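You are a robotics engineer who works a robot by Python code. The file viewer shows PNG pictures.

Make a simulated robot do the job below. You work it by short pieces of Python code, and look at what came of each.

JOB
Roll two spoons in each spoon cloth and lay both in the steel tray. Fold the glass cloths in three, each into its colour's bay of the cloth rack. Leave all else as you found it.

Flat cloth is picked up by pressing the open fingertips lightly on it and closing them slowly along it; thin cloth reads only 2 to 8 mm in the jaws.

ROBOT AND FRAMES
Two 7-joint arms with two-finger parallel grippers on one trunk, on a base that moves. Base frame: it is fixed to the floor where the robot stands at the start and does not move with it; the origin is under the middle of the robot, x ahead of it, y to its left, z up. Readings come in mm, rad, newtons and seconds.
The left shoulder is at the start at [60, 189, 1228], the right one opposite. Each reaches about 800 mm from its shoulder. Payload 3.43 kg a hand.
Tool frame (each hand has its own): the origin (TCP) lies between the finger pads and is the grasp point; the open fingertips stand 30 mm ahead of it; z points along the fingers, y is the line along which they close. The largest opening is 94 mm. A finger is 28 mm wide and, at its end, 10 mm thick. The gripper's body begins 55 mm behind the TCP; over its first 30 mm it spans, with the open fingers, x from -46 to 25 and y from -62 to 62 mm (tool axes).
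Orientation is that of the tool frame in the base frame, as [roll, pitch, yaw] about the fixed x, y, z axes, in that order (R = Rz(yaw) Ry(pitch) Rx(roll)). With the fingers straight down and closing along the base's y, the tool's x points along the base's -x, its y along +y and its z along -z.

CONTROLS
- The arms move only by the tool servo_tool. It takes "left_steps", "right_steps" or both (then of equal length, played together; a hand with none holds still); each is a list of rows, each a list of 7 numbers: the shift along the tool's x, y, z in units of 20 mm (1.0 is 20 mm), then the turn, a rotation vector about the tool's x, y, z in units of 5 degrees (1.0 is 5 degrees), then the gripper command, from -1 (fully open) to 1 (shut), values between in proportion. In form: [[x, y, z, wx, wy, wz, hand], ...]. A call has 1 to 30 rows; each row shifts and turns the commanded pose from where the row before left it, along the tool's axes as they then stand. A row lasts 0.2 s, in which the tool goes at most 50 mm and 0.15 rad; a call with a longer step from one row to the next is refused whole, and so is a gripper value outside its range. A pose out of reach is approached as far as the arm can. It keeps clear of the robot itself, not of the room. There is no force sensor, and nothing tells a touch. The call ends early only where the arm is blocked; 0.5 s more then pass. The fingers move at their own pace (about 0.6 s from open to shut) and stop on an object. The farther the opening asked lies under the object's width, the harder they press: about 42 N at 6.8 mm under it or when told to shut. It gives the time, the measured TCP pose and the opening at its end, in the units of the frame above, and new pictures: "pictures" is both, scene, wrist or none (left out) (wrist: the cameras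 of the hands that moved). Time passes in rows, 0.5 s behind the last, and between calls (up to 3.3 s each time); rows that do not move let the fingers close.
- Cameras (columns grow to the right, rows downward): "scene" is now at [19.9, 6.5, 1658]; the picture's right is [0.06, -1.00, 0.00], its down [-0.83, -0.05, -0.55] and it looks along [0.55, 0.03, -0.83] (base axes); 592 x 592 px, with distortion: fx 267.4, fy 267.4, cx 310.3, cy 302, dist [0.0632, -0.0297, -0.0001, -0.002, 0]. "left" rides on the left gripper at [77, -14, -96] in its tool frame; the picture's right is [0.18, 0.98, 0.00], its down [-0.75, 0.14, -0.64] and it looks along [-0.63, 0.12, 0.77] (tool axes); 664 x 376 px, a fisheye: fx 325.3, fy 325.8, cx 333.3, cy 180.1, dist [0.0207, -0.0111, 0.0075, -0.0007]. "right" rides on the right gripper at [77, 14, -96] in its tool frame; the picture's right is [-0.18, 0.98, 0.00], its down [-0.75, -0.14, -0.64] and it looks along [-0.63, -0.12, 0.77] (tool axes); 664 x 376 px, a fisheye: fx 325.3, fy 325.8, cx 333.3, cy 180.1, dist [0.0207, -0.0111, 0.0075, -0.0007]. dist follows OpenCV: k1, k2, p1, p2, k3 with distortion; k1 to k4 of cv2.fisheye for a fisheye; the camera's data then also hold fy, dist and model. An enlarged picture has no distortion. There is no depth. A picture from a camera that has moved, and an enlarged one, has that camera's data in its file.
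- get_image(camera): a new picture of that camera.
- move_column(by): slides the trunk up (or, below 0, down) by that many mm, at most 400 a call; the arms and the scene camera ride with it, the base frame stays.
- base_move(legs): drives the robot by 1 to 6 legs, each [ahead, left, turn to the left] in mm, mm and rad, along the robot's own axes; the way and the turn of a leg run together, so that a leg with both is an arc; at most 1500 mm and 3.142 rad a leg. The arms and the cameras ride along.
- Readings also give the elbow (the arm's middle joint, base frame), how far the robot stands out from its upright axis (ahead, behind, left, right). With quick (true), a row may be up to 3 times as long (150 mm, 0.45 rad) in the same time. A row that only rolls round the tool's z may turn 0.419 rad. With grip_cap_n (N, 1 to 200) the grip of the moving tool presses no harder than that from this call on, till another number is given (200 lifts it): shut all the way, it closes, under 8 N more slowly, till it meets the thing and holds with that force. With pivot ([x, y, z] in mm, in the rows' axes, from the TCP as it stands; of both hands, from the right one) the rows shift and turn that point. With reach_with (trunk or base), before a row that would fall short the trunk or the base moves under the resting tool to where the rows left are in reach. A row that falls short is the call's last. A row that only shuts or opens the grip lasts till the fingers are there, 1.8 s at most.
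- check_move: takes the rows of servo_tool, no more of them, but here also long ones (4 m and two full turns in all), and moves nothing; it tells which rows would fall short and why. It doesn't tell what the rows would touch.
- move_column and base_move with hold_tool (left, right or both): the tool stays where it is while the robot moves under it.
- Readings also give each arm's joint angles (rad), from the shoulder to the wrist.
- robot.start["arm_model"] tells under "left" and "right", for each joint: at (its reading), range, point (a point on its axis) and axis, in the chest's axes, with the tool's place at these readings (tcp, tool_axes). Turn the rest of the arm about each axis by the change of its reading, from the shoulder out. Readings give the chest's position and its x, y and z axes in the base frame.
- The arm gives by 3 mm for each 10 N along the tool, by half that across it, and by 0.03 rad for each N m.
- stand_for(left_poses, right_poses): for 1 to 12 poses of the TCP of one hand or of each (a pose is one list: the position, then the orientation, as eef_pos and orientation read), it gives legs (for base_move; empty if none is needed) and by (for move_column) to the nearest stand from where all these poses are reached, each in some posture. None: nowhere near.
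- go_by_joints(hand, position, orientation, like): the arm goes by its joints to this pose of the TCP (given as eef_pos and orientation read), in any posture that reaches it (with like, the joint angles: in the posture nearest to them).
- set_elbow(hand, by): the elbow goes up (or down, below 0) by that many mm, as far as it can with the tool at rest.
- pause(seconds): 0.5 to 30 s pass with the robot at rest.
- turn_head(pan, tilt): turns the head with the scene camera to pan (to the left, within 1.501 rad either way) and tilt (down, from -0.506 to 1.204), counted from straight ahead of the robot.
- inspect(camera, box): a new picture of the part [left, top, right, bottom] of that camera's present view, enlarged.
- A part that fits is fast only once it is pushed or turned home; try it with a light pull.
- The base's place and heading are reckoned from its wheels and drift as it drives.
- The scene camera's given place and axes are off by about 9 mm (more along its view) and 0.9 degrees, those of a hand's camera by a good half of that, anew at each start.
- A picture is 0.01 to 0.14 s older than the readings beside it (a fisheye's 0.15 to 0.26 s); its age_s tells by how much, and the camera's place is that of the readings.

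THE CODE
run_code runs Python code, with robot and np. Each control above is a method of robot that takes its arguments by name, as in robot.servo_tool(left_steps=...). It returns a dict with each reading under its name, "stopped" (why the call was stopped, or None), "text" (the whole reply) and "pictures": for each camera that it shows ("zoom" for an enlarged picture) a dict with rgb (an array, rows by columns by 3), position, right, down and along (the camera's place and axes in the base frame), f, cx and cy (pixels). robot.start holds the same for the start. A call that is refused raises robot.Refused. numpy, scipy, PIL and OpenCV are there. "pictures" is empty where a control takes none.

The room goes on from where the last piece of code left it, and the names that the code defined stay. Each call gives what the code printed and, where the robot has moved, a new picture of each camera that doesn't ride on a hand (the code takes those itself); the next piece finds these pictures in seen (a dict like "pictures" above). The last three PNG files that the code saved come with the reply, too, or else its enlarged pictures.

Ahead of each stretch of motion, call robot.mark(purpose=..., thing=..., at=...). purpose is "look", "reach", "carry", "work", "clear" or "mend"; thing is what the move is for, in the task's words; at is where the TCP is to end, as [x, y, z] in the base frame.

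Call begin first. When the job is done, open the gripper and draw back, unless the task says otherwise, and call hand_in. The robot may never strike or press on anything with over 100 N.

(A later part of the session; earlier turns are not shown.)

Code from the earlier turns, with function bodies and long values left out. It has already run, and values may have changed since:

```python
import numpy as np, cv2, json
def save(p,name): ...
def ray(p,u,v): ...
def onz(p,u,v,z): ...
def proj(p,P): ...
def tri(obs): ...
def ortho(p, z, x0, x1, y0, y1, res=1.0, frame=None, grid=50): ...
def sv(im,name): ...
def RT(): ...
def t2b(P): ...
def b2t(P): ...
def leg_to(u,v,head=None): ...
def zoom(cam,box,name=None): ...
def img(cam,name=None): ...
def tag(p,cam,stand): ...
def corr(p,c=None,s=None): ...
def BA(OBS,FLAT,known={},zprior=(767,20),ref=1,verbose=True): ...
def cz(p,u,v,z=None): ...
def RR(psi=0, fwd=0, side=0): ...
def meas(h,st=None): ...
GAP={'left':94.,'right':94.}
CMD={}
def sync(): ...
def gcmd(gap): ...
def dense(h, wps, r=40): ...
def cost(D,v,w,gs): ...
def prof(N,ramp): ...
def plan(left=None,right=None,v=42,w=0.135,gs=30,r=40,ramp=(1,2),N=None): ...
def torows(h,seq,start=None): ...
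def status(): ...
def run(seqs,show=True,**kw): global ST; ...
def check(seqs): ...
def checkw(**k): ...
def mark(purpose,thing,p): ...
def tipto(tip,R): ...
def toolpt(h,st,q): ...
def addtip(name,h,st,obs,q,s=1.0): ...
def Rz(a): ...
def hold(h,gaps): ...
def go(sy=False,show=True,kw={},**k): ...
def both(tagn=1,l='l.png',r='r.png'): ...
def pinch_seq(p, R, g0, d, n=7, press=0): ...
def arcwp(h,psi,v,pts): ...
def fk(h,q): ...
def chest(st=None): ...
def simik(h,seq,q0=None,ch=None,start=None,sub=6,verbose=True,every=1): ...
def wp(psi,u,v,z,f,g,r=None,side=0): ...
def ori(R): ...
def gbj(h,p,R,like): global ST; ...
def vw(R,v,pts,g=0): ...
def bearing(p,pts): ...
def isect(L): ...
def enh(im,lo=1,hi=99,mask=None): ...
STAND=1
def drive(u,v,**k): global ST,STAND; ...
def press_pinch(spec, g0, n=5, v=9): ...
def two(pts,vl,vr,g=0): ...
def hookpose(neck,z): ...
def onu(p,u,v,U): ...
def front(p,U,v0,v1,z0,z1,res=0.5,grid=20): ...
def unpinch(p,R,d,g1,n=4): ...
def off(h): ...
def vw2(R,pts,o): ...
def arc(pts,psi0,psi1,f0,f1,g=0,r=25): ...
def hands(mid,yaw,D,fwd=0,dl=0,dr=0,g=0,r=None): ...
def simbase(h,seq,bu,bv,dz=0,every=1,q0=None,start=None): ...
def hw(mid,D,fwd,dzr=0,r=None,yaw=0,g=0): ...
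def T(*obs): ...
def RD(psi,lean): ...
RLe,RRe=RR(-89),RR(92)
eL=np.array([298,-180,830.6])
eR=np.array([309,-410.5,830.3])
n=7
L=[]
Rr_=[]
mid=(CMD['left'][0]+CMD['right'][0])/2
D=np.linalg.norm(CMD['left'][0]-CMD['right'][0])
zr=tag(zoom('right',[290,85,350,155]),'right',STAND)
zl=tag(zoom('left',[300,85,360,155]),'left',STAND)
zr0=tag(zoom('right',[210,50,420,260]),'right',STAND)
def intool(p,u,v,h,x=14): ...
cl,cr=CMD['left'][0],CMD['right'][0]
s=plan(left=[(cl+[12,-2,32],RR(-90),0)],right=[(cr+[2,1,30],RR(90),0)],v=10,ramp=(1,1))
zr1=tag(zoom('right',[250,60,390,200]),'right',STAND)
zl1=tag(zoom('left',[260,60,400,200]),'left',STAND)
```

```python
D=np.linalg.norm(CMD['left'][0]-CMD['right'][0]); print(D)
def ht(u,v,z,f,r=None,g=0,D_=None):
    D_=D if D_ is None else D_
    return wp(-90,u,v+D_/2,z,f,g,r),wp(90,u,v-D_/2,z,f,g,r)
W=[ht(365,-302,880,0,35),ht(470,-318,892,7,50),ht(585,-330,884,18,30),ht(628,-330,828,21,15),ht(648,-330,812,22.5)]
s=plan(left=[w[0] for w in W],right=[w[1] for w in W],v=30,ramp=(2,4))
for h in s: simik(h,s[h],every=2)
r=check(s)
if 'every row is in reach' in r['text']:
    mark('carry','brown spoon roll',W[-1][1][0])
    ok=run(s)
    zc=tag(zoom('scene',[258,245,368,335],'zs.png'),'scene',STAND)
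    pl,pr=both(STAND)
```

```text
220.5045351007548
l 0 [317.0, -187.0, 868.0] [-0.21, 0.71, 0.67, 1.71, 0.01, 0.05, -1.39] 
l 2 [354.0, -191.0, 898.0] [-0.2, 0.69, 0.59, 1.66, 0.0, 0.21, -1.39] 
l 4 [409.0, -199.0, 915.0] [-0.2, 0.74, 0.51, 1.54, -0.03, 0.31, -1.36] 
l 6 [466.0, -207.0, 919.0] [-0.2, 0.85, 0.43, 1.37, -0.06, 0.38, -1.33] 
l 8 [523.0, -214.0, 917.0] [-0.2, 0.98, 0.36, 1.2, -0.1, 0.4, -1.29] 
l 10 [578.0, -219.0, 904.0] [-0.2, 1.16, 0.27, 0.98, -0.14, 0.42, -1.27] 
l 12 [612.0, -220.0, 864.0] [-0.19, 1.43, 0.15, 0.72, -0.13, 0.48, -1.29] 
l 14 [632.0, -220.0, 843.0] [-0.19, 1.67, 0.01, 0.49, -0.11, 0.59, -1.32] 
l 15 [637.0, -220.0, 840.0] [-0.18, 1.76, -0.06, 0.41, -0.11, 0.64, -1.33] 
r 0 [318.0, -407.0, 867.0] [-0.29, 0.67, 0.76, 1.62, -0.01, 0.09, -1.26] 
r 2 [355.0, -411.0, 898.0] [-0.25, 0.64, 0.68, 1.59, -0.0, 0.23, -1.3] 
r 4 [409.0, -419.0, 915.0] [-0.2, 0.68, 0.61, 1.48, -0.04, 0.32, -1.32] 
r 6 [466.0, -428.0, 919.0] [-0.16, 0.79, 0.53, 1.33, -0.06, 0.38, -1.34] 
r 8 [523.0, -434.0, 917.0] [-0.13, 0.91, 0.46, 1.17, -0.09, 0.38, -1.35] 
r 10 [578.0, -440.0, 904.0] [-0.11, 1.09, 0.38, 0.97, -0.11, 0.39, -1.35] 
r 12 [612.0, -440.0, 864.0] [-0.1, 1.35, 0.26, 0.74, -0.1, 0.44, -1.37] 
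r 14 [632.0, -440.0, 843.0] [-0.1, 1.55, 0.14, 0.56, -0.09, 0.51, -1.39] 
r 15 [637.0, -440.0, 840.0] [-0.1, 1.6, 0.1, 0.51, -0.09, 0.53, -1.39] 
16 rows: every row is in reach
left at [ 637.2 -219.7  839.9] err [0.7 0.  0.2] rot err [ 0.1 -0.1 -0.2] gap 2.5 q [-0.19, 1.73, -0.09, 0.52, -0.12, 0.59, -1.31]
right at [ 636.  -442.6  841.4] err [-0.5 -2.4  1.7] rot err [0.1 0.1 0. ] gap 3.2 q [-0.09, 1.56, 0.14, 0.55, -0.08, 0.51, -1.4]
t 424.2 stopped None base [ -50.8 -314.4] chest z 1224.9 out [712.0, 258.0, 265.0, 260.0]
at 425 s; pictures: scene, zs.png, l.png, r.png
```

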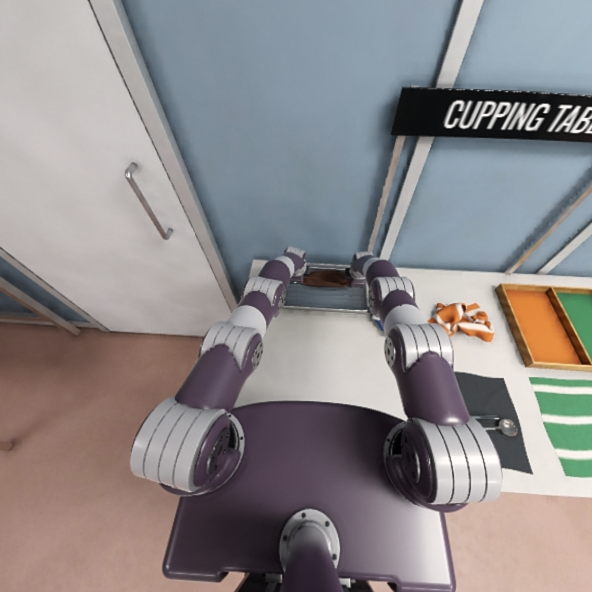

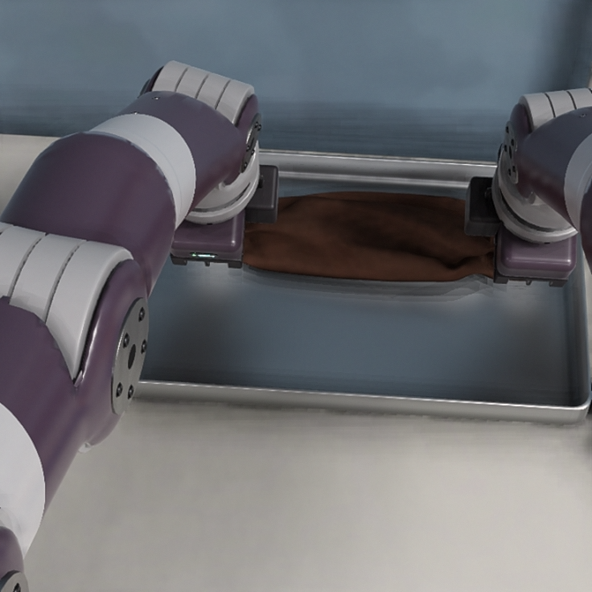

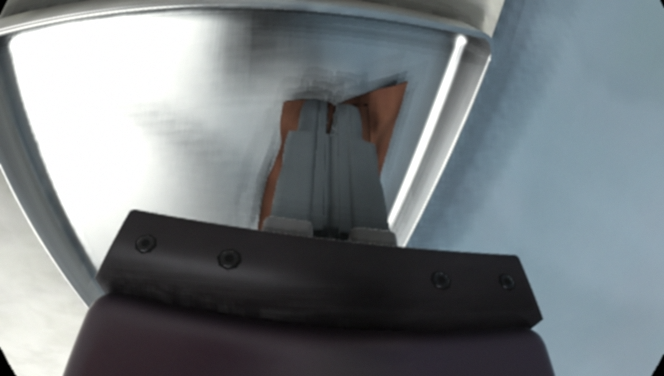

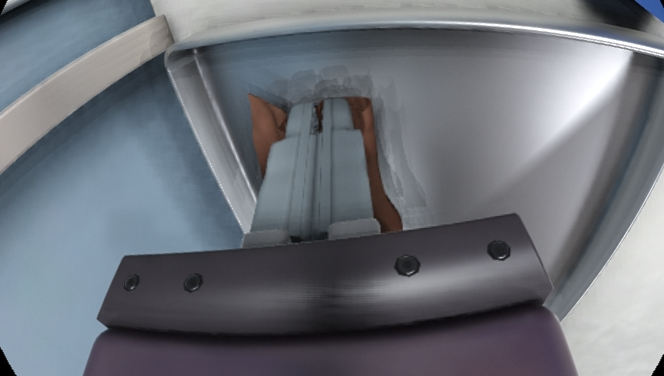

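```python
zc=tag(zoom('scene',[293,252,363,302]),'scene',STAND); sv(enh(zc['rgb']),'zs.png')
sv(enh(ortho(corr(zc),808,560,760,-480,-180,res=0.35,frame=t2b,grid=20)),'o2.png')
a=ortho(corr(pl),806,590,740,-280,-160,res=0.3,frame=t2b,grid=10)
b=ortho(corr(pr),806,590,740,-500,-380,res=0.3,frame=t2b,grid=10)
sv(np.hstack([a,b]),'o.png')
```

```text
at 426 s; pictures: zs.png, o2.png, o.png
```

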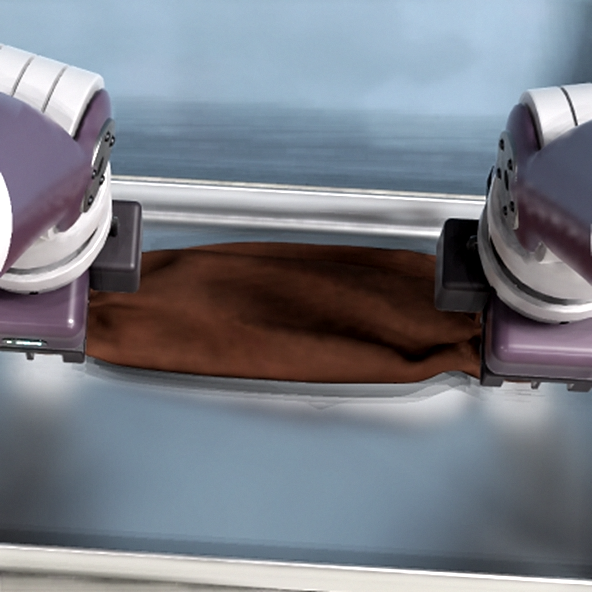

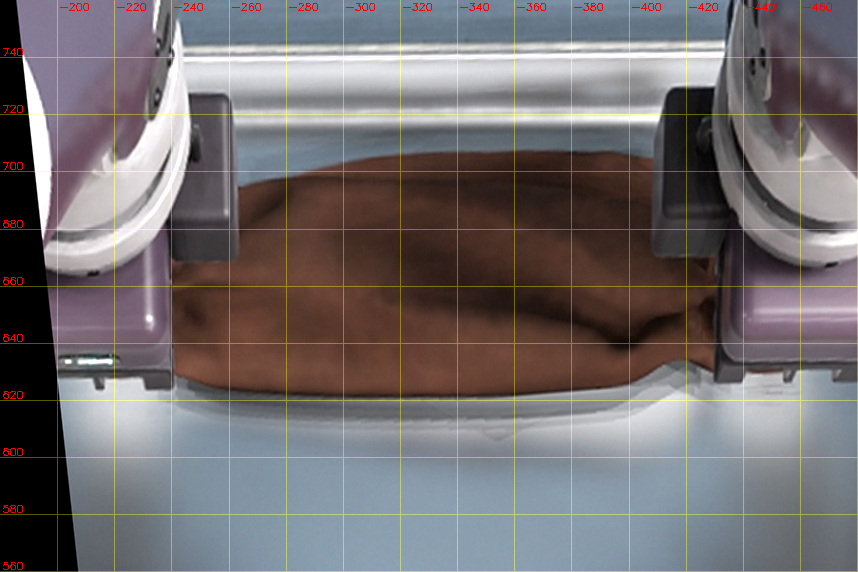

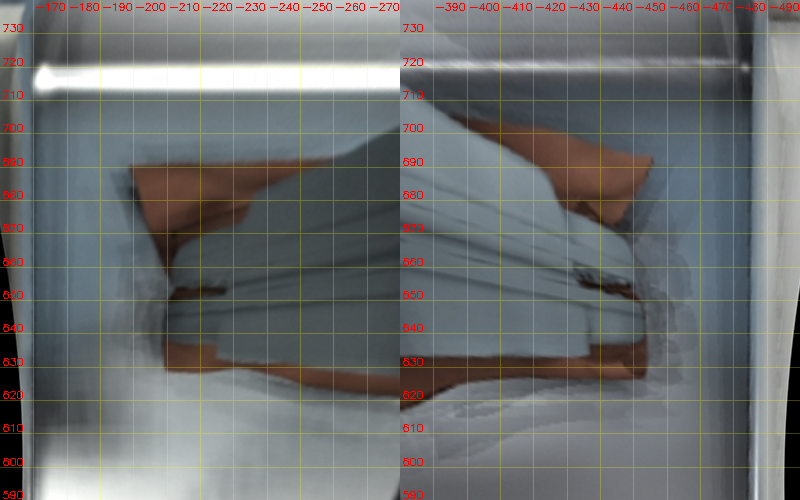

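```python
W=[ht(632,-330,850,20,20),ht(560,-330,862,5)]
s=plan(left=[w[0] for w in W],right=[w[1] for w in W],v=22,ramp=(2,2))
for h in s: simik(h,s[h],every=2)
r=check(s)
if 'every row is in reach' in r['text']:
    mark('mend','brown spoon roll',W[-1][1][0])
    ok=run(s)
    zc=tag(zoom('scene',[275,250,375,330],'zs.png'),'scene',STAND)
    pl,pr=both(STAND)
```

```text
l 0 [634.0, -220.0, 846.0] [-0.19, 1.7, -0.07, 0.56, -0.12, 0.59, -1.31] 
l 2 [617.0, -220.0, 876.0] [-0.19, 1.47, 0.02, 0.79, -0.12, 0.52, -1.3] 
l 4 [578.0, -220.0, 888.0] [-0.19, 1.38, 0.03, 0.89, -0.05, 0.67, -1.36] 
l 6 [557.0, -220.0, 892.0] [-0.19, 1.35, 0.04, 0.93, -0.02, 0.73, -1.38] 
r 0 [634.0, -440.0, 846.0] [-0.1, 1.54, 0.14, 0.56, -0.09, 0.52, -1.39] 
r 2 [617.0, -440.0, 876.0] [-0.1, 1.34, 0.25, 0.73, -0.09, 0.49, -1.39] 
r 4 [578.0, -440.0, 888.0] [-0.1, 1.25, 0.26, 0.82, -0.03, 0.65, -1.43] 
r 6 [557.0, -440.0, 892.0] [-0.1, 1.22, 0.27, 0.86, -0.02, 0.71, -1.44] 
7 rows: every row is in reach
left at [ 557.1 -220.1  892.5] err [-0.3 -0.3  0.6] rot err [-0.1 -0.2 -0. ] gap 2.5 q [-0.19, 1.33, 0.06, 0.95, -0.02, 0.72, -1.38]
right at [ 556.  -440.9  892.3] err [-1.4 -0.7  0.4] rot err [ 0.1 -0.1  0.1] gap 3.2 q [-0.1, 1.2, 0.28, 0.87, -0.01, 0.7, -1.45]
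t 428.5 stopped None base [ -50.8 -314.4] chest z 1224.9 out [652.0, 258.0, 266.0, 261.0]
at 429 s; pictures: scene, zs.png, l.png, r.png
```

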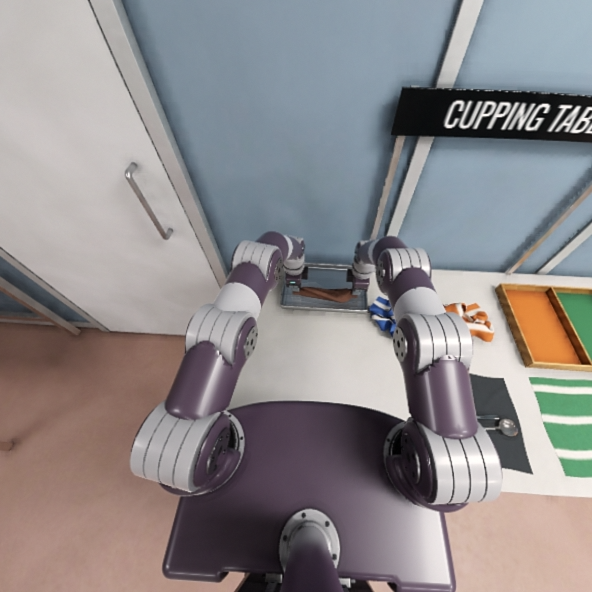

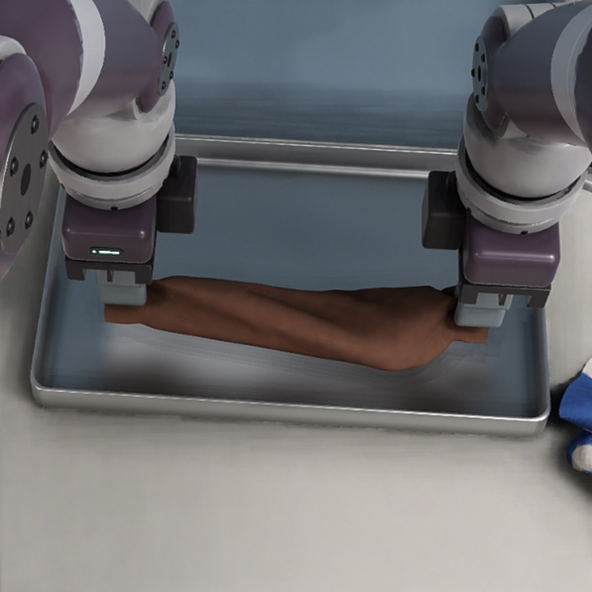

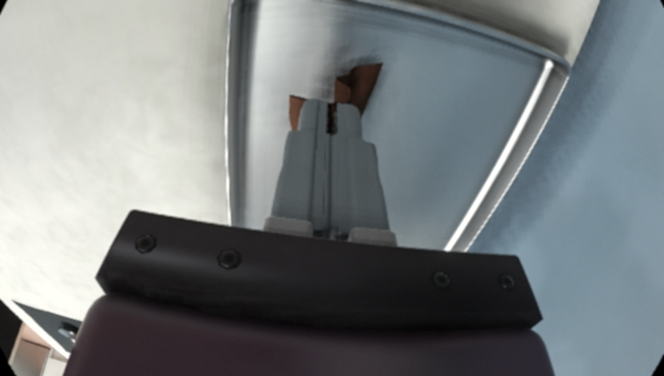

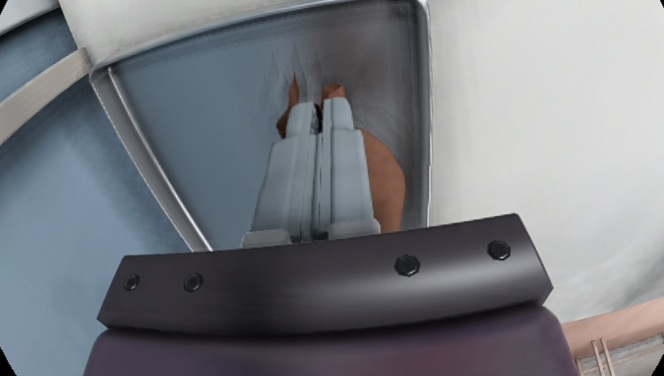

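```python
def onv(p,u,v,V):
    q=corr(p); o=b2t(q['position']); d=RT().T@ray(q,u,v); return o+d*(V-o[1])/d[1]
for V in (-195,-203,-210): print('L corner',onv(pl,382,63,V),'L near fold',onv(pl,290,95,V))
for V in (-445,-452,-460): print('R corner',onv(pr,294,71,V),'R near fold',onv(pr,343,84,V))
for V in (-385,-400): print('bulge',onv(pr,405,180,V),onv(pr,385,138,V))
for U in (530,540,550): print('bulge scene',onu(zc,400,370,U),onu(zc,250,345,U),onu(zc,170,331,U))
print('Lnear',T((pl,290,95),(zc,105,322)),'Rnear',T((pr,343,84),(zc,486,342)))
zl=zoom('left',[260,30,420,160],'zl.png'); zr=zoom('right',[240,30,420,200],'zr.png')
```

```text
L corner [ 588.1 -195.   830.4] L near fold [ 542.3 -195.   882.1]
L corner [ 595.6 -203.   806.1] L near fold [ 542.8 -203.   865.8]
L corner [ 602.2 -210.   784.9] L near fold [ 543.2 -210.   851.6]
R corner [ 587.4 -445.   789.8] R near fold [ 552.7 -445.   822.5]
R corner [ 581.9 -452.   809.1] R near fold [ 550.6 -452.   838.7]
R corner [ 575.6 -460.   831.2] R near fold [ 548.1 -460.   857.2]
bulge [ 522.9 -385.   838.1] [ 533.4 -385.   790.2]
bulge [ 523.8 -400.   855.2] [ 533.1 -400.   812.8]
bulge scene [ 530.  -397.8  839.8] [ 530.  -302.5  856.4] [ 530.  -252.6  865.8]
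bulge scene [ 540.  -399.5  824.9] [ 540.  -302.5  841.8] [ 540.  -251.6  851.3]
bulge scene [ 550.  -401.1  809.9] [ 550.  -302.4  827.1] [ 550.  -250.7  836.9]
Lnear (array([ 543.2, -210.1,  851.6]), [0.1, 0.1]) Rnear (array([ 551.2, -452.8,  844. ]), [1.9, 1.9])
at 429 s; pictures: zl.png, zr.png
```

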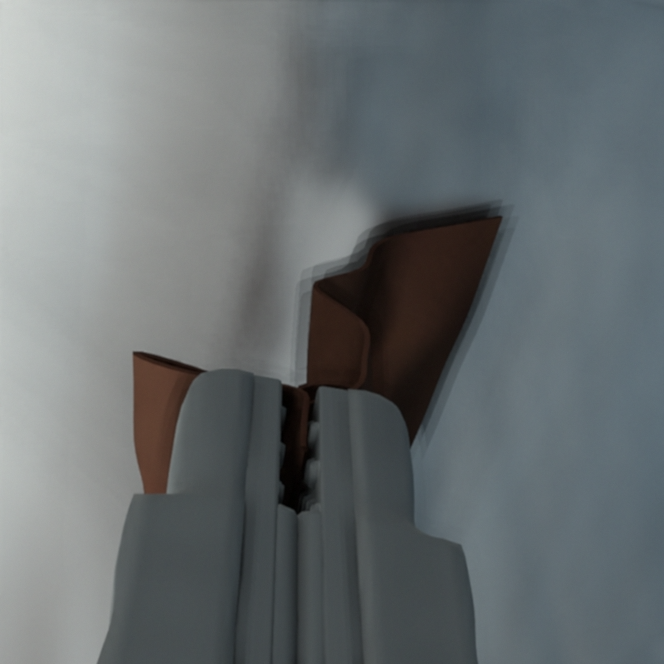

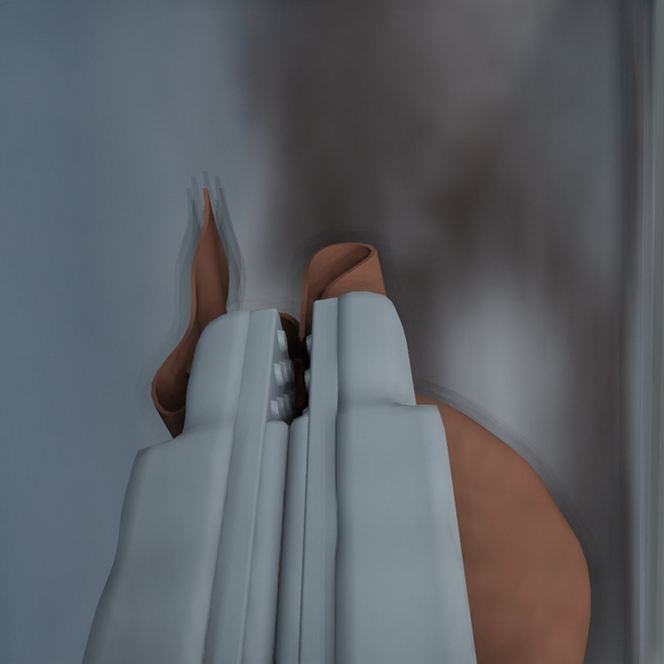

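```python
def ht2(u,v,zl,zr,f,r=None,g=0): return wp(-90,u,v+D/2,zl,f,g,r),wp(90,u,v-D/2,zr,f,g,r)
W=[ht2(530,-330,876,876,2,15),ht2(466,-330,872,874,0,12),ht2(470,-330,850,862,0,10),ht2(556,-330,848,861,3,15),ht2(585,-330,826,836,10,15),ht2(630,-330,815,818,19,10),ht2(650,-330,812,812,23)]
s=plan(left=[w[0] for w in W],right=[w[1] for w in W],v=22,ramp=(2,3))
for h in s: simik(h,s[h],every=3)
r=check(s)
if 'every row is in reach' in r['text']:
    mark('mend','brown spoon roll',W[-1][1][0])
    ok=run(s)
    zc=tag(zoom('scene',[293,252,363,302]),'scene',STAND); sv(enh(zc['rgb']),'zs.png')
    pl,pr=both(STAND)
```

```text
l 0 [551.0, -220.0, 895.0] [-0.19, 1.31, 0.06, 0.96, -0.02, 0.73, -1.38] 
l 3 [497.0, -220.0, 904.0] [-0.21, 1.12, 0.17, 1.22, -0.0, 0.62, -1.37] 
l 6 [488.0, -220.0, 880.0] [-0.21, 1.16, 0.18, 1.21, -0.0, 0.57, -1.37] 
l 9 [552.0, -220.0, 876.0] [-0.19, 1.39, 0.04, 0.89, -0.01, 0.76, -1.38] 
l 12 [607.0, -220.0, 847.0] [-0.19, 1.59, -0.01, 0.68, -0.08, 0.61, -1.34] 
l 15 [638.0, -220.0, 840.0] [-0.19, 1.77, -0.1, 0.47, -0.12, 0.61, -1.32] 
r 0 [551.0, -440.0, 895.0] [-0.1, 1.19, 0.28, 0.89, -0.02, 0.71, -1.44] 
r 3 [497.0, -440.0, 905.0] [-0.11, 0.98, 0.41, 1.12, -0.01, 0.62, -1.44] 
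r 6 [495.0, -440.0, 892.0] [-0.11, 1.01, 0.41, 1.1, -0.01, 0.6, -1.44] 
r 9 [557.0, -440.0, 886.0] [-0.1, 1.25, 0.25, 0.83, -0.01, 0.74, -1.44] 
r 12 [609.0, -440.0, 852.0] [-0.1, 1.44, 0.2, 0.65, -0.06, 0.57, -1.41] 
r 15 [638.0, -440.0, 840.0] [-0.1, 1.59, 0.12, 0.51, -0.09, 0.52, -1.39] 
16 rows: every row is in reach
left at [ 640.4 -221.3  842.8] err [ 2.1 -1.5  3.2] rot err [-0.1  0.  -0.2] gap 2.5 q [-0.19, 1.74, -0.08, 0.47, -0.11, 0.61, -1.32]
right at [ 637.1 -440.4  841.6] err [-1.2 -0.1  2. ] rot err [-0.1 -0.1  0.1] gap 3.2 q [-0.1, 1.56, 0.14, 0.53, -0.09, 0.5, -1.39]
t 432.1 stopped None base [ -50.8 -314.4] chest z 1224.7 out [714.0, 258.0, 265.0, 261.0]
at 433 s; pictures: scene, zs.png, l.png, r.png
```

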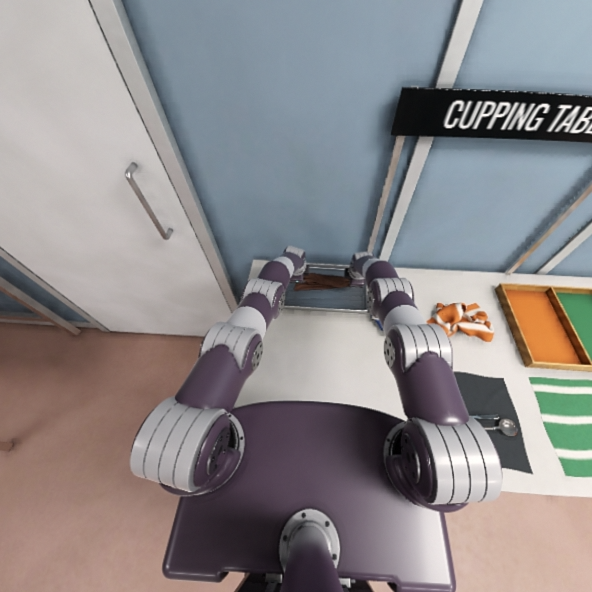

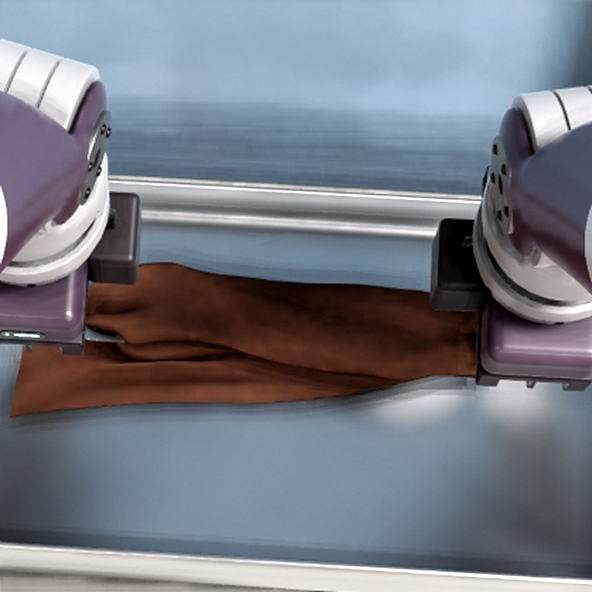

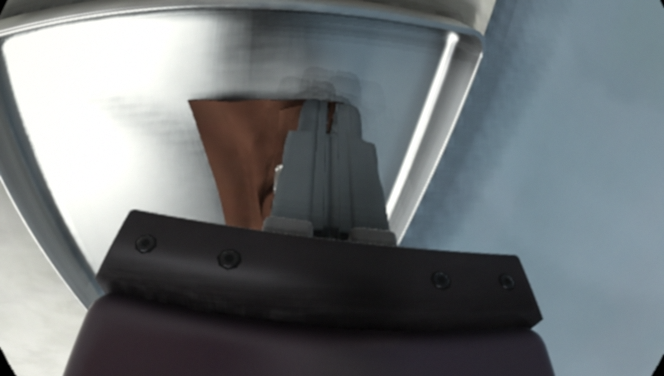

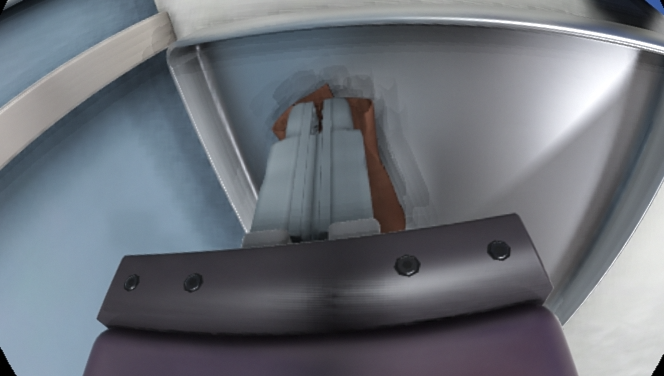

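```python
zc2=tag(zoom('scene',[292,270,322,296]),'scene',STAND); sv(enh(zc2['rgb']),'zs.png')
zl=tag(zoom('left',[215,90,345,235]),'left',STAND); sv(np.clip((zl['rgb'].astype(float)/255)**0.7*255,0,255).astype(np.uint8),'zl.png')
sv(enh(ortho(corr(zc),808,560,760,-480,-180,res=0.35,frame=t2b,grid=20)),'o2.png')
```

```text
at 436 s; pictures: zs.png, zl.png, o2.png
```

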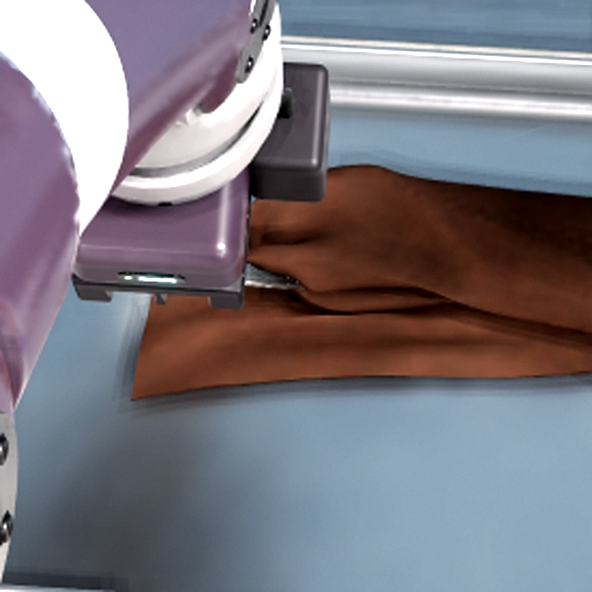

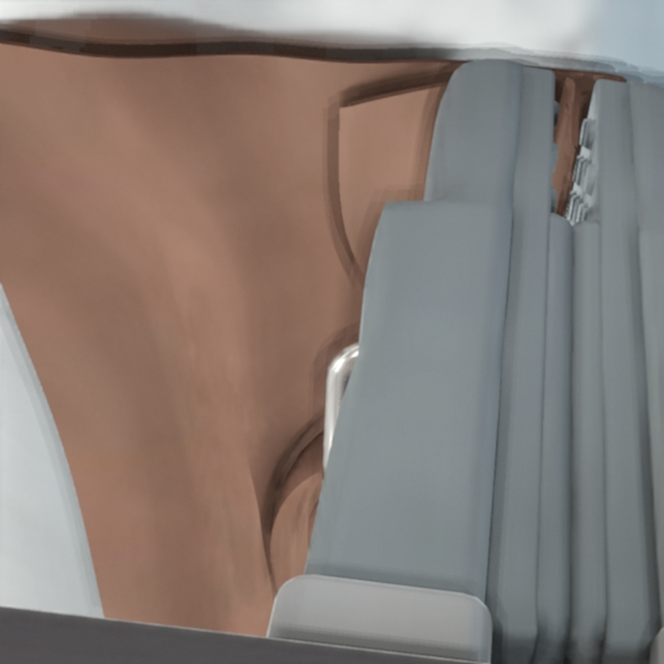

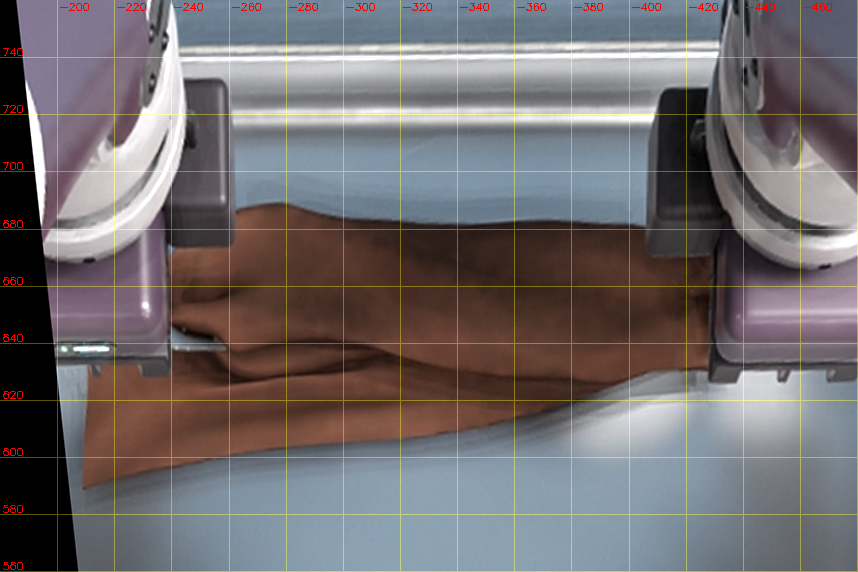

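```python
cl,Rl0=CMD['left']
mark('reach','brown spoon cloth',[600,-230,850])
s0=[(cl,Rl0,12),(cl-Rl0[:,2]*3,Rl0,15)]
old=CMD['left'];CMD['left']=s0[-1][:2];GAP['left']=15
s=plan(left=[(cl-Rl0[:,2]*32,None,18,18),wp(-85,608,-228,842,11,19,10),wp(-82,604,-229,828,9,19)],v=20)
CMD['left']=old;GAP['left']=0
s={'left':s0+s['left']}
simik('left',s['left'],every=2)
ok=run(s)
pl=tag(img('left','l.png'),'left',STAND)
zc2=tag(zoom('scene',[290,258,350,304]),'scene',STAND); sv(enh(zc2['rgb']),'zs.png')
sv(enh(ortho(corr(pl),806,560,720,-300,-180,res=0.25,frame=t2b,grid=10)),'o.png')
```

```text
l 0 [638.0, -220.0, 840.0] [-0.19, 1.8, -0.12, 0.42, -0.11, 0.64, -1.32] 
l 2 [634.0, -220.0, 850.0] [-0.19, 1.65, -0.02, 0.57, -0.13, 0.55, -1.3] 
l 4 [616.0, -223.0, 870.0] [-0.2, 1.52, 0.02, 0.68, -0.1, 0.61, -1.28] 
l 6 [600.0, -229.0, 863.0] [-0.2, 1.68, -0.1, 0.51, -0.04, 0.88, -1.24] 
l 7 [599.0, -229.0, 858.0] [-0.2, 1.78, -0.19, 0.46, -0.03, 0.94, -1.23] 
left at [ 600.3 -231.4  856.8] err [ 1.  -2.4 -0.8] rot err [-0.2  0.   0. ] gap 19.2 q [-0.2, 1.71, -0.11, 0.48, -0.04, 0.91, -1.22]
right at [ 639.  -440.4  840.3] err [ 0.7 -0.2  0.7] rot err [-0.2 -0.1  0. ] gap 3.2 q [-0.1, 1.56, 0.14, 0.53, -0.09, 0.5, -1.39]
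t 439.0 stopped None base [ -50.8 -314.4] chest z 1224.6 out [709.0, 258.0, 266.0, 261.0]
at 439 s; pictures: scene, l.png, zs.png, o.png
```

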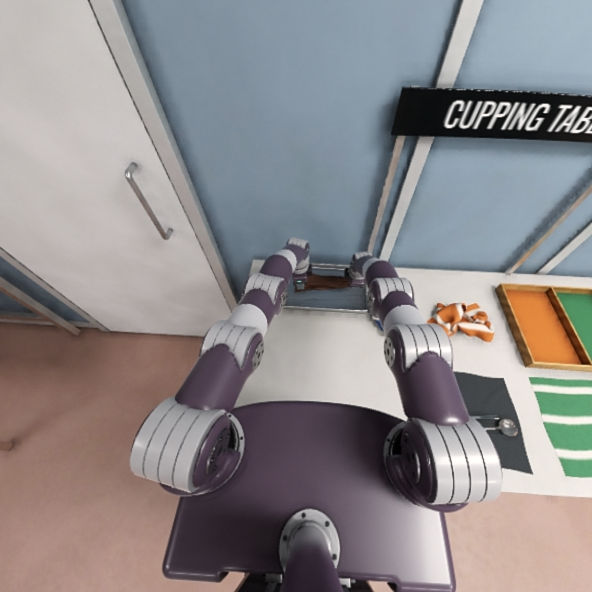

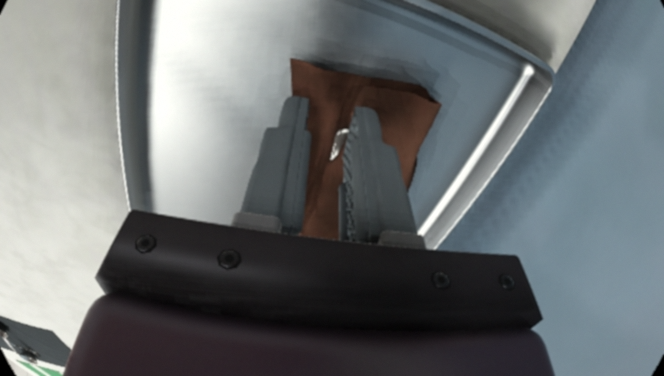

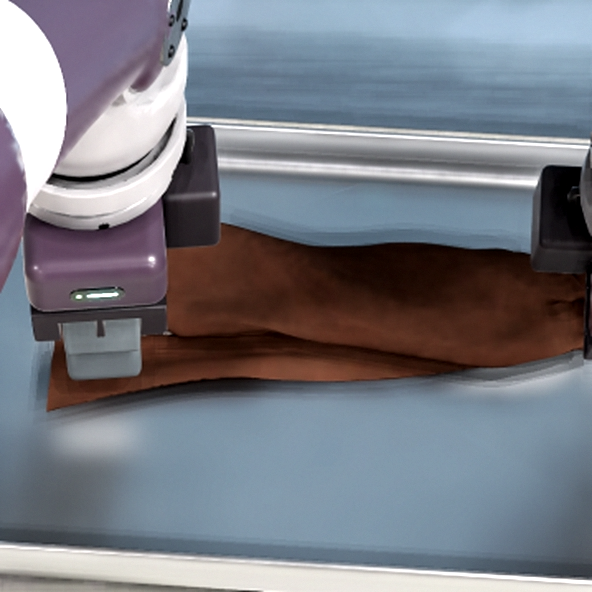

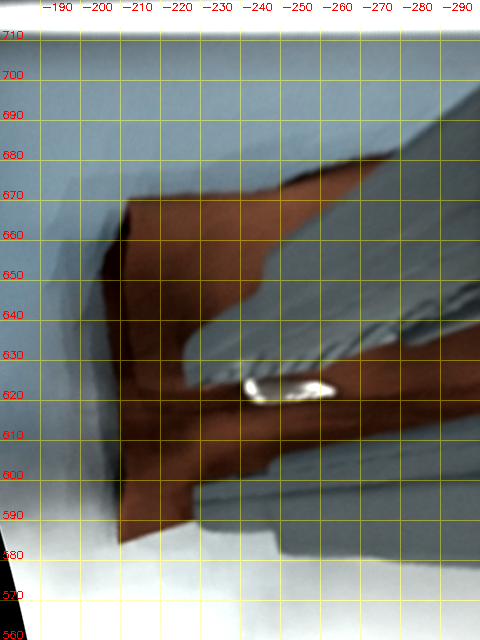

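```python
mark('reach','brown spoon cloth',[600,-224,835])
drive(0,-314.4,hold_tool='both')
pl=tag(img('left','l.png'),'left',STAND)
sv(enh(ortho(corr(pl),806,560,720,-300,-180,res=0.25,frame=t2b,grid=10)),'o.png')
```

```text
[50.76907302466783, -0.7321176689675397, 0.0]
left at [ 598.7 -230.9  858.3] err [0. 0. 0.] rot err [0. 0. 0.] gap 19.2 q [-0.22, 1.32, 0.16, 0.96, -0.06, 0.55, -1.18]
right at [ 637.5 -440.6  839.1] err [0. 0. 0.] rot err [0. 0. 0.] gap 3.2 q [-0.11, 1.24, 0.43, 0.83, -0.2, 0.24, -1.26]
t 441.3 stopped None base [   5.2 -312.8] chest z 1225.4 out [658.0, 254.0, 267.0, 261.0]
at 441 s; pictures: scene, l.png, o.png
```

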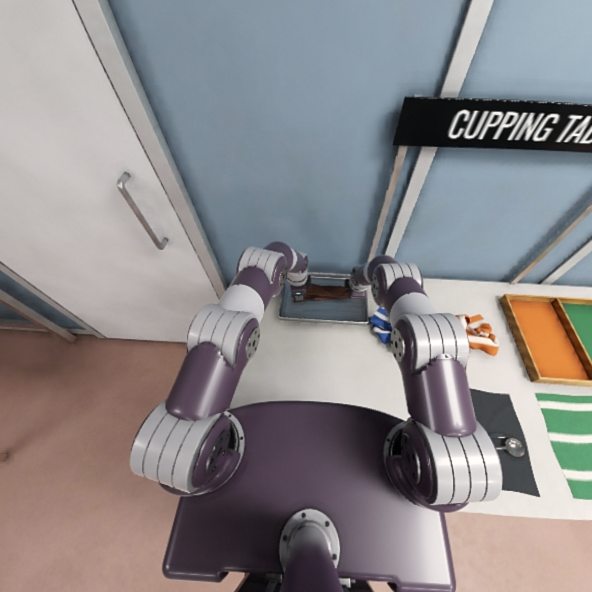

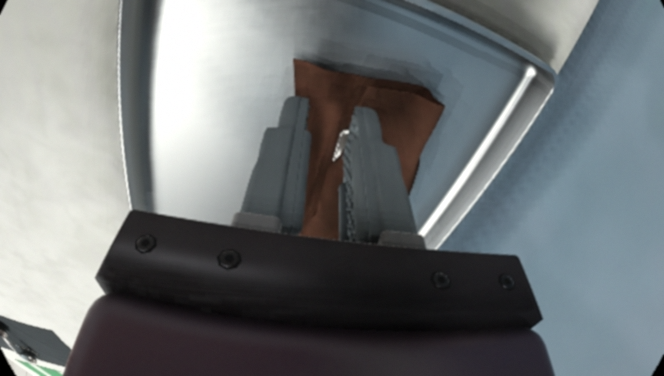

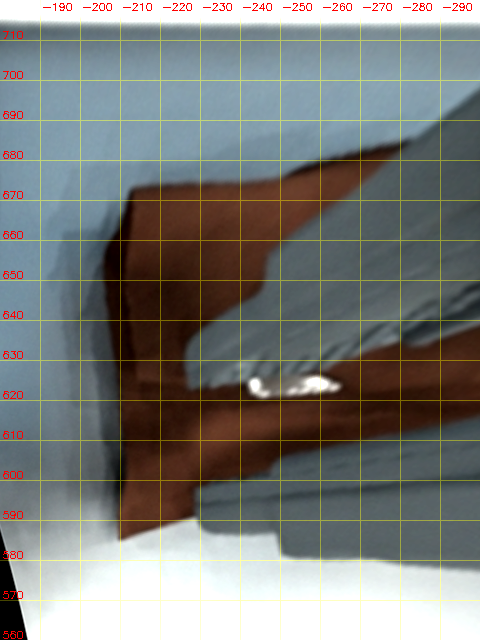

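```python
Rq=RR(-76,0); q=np.array([601,-227,833.3])
mark('reach','brown spoon cloth',q)
dq=np.array([0.97,0.24,0])
simik('left',[(q,Rq,17)])
ok=press_pinch({'left':(q,Rq,dq)},17.5,n=4,v=8)
pl=tag(img('left','l.png'),'left',STAND)
zc2=tag(zoom('scene',[280,270,350,320]),'scene',STAND); sv(enh(zc2['rgb']),'zs.png')
```

```text
l 0 [601.0, -227.0, 833.0] [-0.2, 1.62, -0.02, 0.63, 0.0, 0.91, -1.14] 
left at [ 609.2 -225.4  834.8] err [1.7 0.  1.5] rot err [ 0.1 -0.5  0. ] gap 2.1 q [-0.2, 1.67, -0.05, 0.56, -0.0, 0.95, -1.14]
right at [ 637.3 -440.8  839.3] err [-0.3 -0.1  0.2] rot err [0. 0. 0.] gap 3.2 q [-0.11, 1.24, 0.43, 0.83, -0.2, 0.25, -1.26]
t 448.2 stopped None base [   5.1 -312.7] chest z 1225.4 out [662.0, 254.0, 266.0, 261.0]
at 448 s; pictures: scene, l.png, zs.png
```

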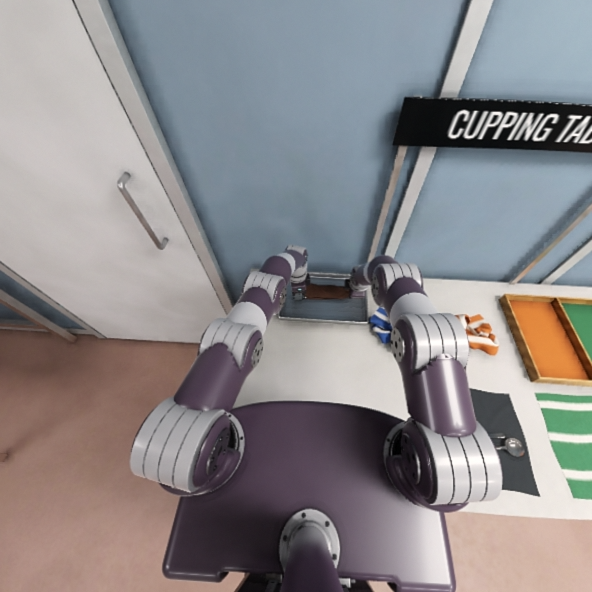

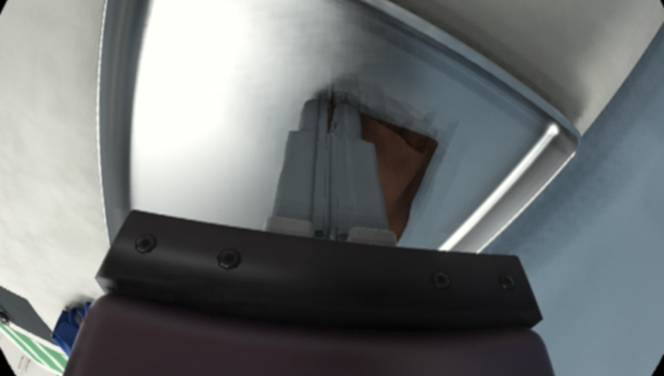

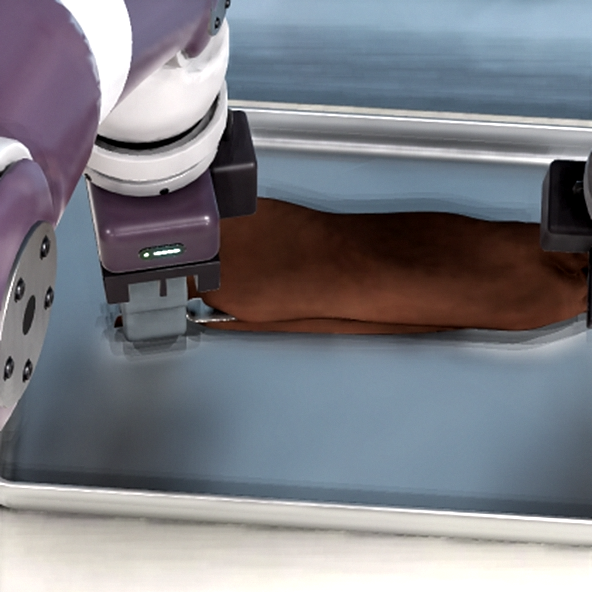

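```python
Lw=[wp(-78,612,-225,822,2,0,8),wp(-82,630,-226,831,5,0,8),wp(-86,648,-227,825,8,0)]
s=plan(left=Lw,v=10,ramp=(1,2)); simik('left',s['left'],every=2)
mark('work','brown spoon cloth',Lw[-1][0])
ok=run(s)
pl=tag(img('left','l.png'),'left',STAND)
zc2=tag(zoom('scene',[280,270,350,320]),'scene',STAND); sv(enh(zc2['rgb']),'zs.png')
```

```text
l 0 [608.0, -225.0, 838.0] [-0.2, 1.73, -0.21, 0.67, -0.0, 0.94, -1.15] 
l 2 [617.0, -225.0, 855.0] [-0.2, 1.66, -0.2, 0.77, -0.01, 0.87, -1.2] 
l 4 [635.0, -226.0, 858.0] [-0.2, 1.7, -0.22, 0.68, -0.03, 0.87, -1.27] 
l 6 [644.0, -227.0, 855.0] [-0.2, 1.76, -0.24, 0.58, -0.03, 0.89, -1.3] 
left at [ 645.7 -228.9  853.7] err [ 1.9 -1.9 -1. ] rot err [ 0.  -0.1  0. ] gap 2.1 q [-0.2, 1.67, -0.07, 0.52, -0.04, 0.88, -1.3]
right at [ 637.6 -440.7  839. ] err [ 0.1 -0.  -0.1] rot err [-0.1 -0.  -0. ] gap 3.2 q [-0.11, 1.24, 0.43, 0.83, -0.2, 0.24, -1.26]
t 450.8 stopped None base [   5.1 -312.7] chest z 1225.3 out [686.0, 254.0, 266.0, 261.0]
at 451 s; pictures: scene, l.png, zs.png
```

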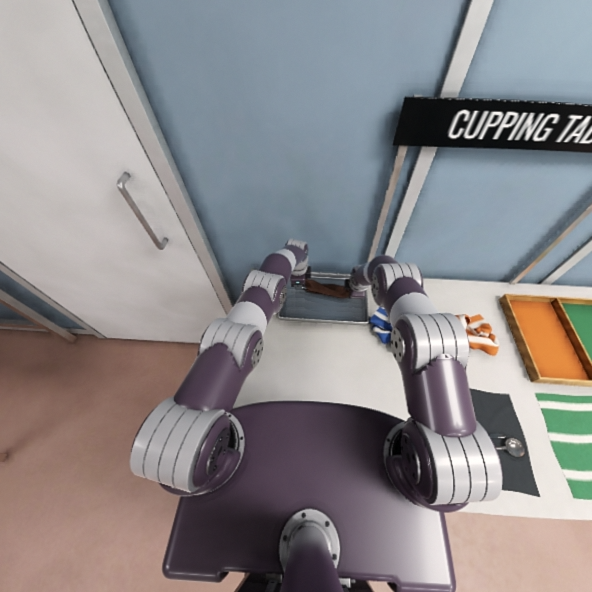

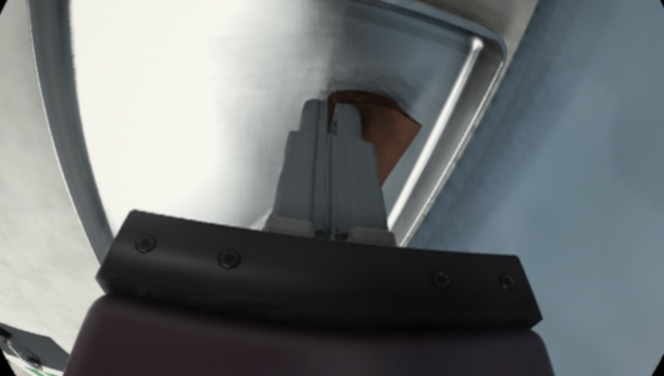

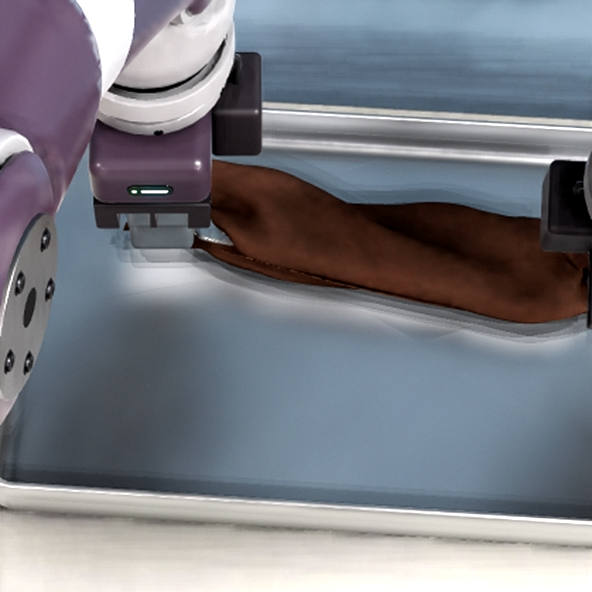

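```python
cl,Rl0=CMD['left'];cr,Rr0=CMD['right']
mark('clear','brown spoon roll',[480,-440,930])
cl2=cl+[8,-1,-3]
s0={'left':[(cl+[4,-0.5,-2],Rl0,0),(cl2,Rl0,10),(cl2+[4,0,0],Rl0,16)],'right':[(cr,Rr0,0),(cr,Rr0,10),(cr,Rr0,15)]}
old=dict(CMD);oldg=dict(GAP)
for h in s0: CMD[h]=s0[h][-1][:2];GAP[h]=16
s=plan(left=[(cl2+[0,2,38],RR(-88,10),18,20),([470,-190,915],RR(-90,0),22)],right=[(cr-Rr0[:,2]*40,None,18,20),([470,-440,915],RR(90,0),22)],v=34)
CMD.update(old);GAP.update(oldg)
s={h:s0[h]+s[h] for h in s}
for h in s: simik(h,s[h],every=3)
ok=run(s)
zc2=tag(zoom('scene',[280,262,370,330]),'scene',STAND); sv(enh(zc2['rgb']),'zs.png')
sv(enh(ortho(corr(zc2),810,560,760,-500,-170,res=0.35,frame=t2b,grid=20)),'o2.png')
```

```text
l 0 [648.0, -228.0, 853.0] [-0.2, 1.79, -0.21, 0.48, -0.03, 0.94, -1.3] 
l 3 [654.0, -227.0, 869.0] [-0.2, 1.75, -0.21, 0.51, -0.03, 0.93, -1.32] 
l 6 [569.0, -210.0, 901.0] [-0.19, 1.22, -0.01, 1.31, -0.03, 0.53, -1.36] 
l 9 [481.0, -192.0, 913.0] [-0.17, 0.99, 0.1, 1.66, -0.0, 0.38, -1.41] 
l 10 [470.0, -190.0, 915.0] [-0.17, 0.97, 0.11, 1.7, 0.0, 0.36, -1.42] 
r 0 [638.0, -441.0, 839.0] [-0.11, 1.25, 0.42, 0.82, -0.2, 0.25, -1.27] 
r 3 [632.0, -441.0, 853.0] [-0.11, 1.18, 0.46, 0.88, -0.21, 0.23, -1.25] 
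r 6 [557.0, -440.0, 893.0] [-0.12, 0.89, 0.56, 1.18, -0.11, 0.29, -1.33] 
r 9 [480.0, -440.0, 913.0] [-0.14, 0.73, 0.6, 1.38, -0.01, 0.41, -1.41] 
r 10 [470.0, -440.0, 915.0] [-0.14, 0.71, 0.61, 1.4, -0.0, 0.43, -1.41] 
left at [ 648.7 -227.7  851.4] err [178.7 -37.7 -63.6] rot err [-0.2 -8.1  4. ] gap 10.3 q [-0.2, 1.78, -0.15, 0.39, -0.03, 0.97, -1.3]
right at [ 638.6 -440.4  841.2] err [168.6  -0.4 -73.8] rot err [  0.  -23.1   0.2] gap 10.1 q [-0.11, 1.24, 0.43, 0.83, -0.2, 0.25, -1.26]
t 451.7 stopped None base [   5.1 -312.7] chest z 1225.4 out [691.0, 254.0, 266.0, 261.0]
at 452 s; pictures: scene, zs.png, o2.png
```

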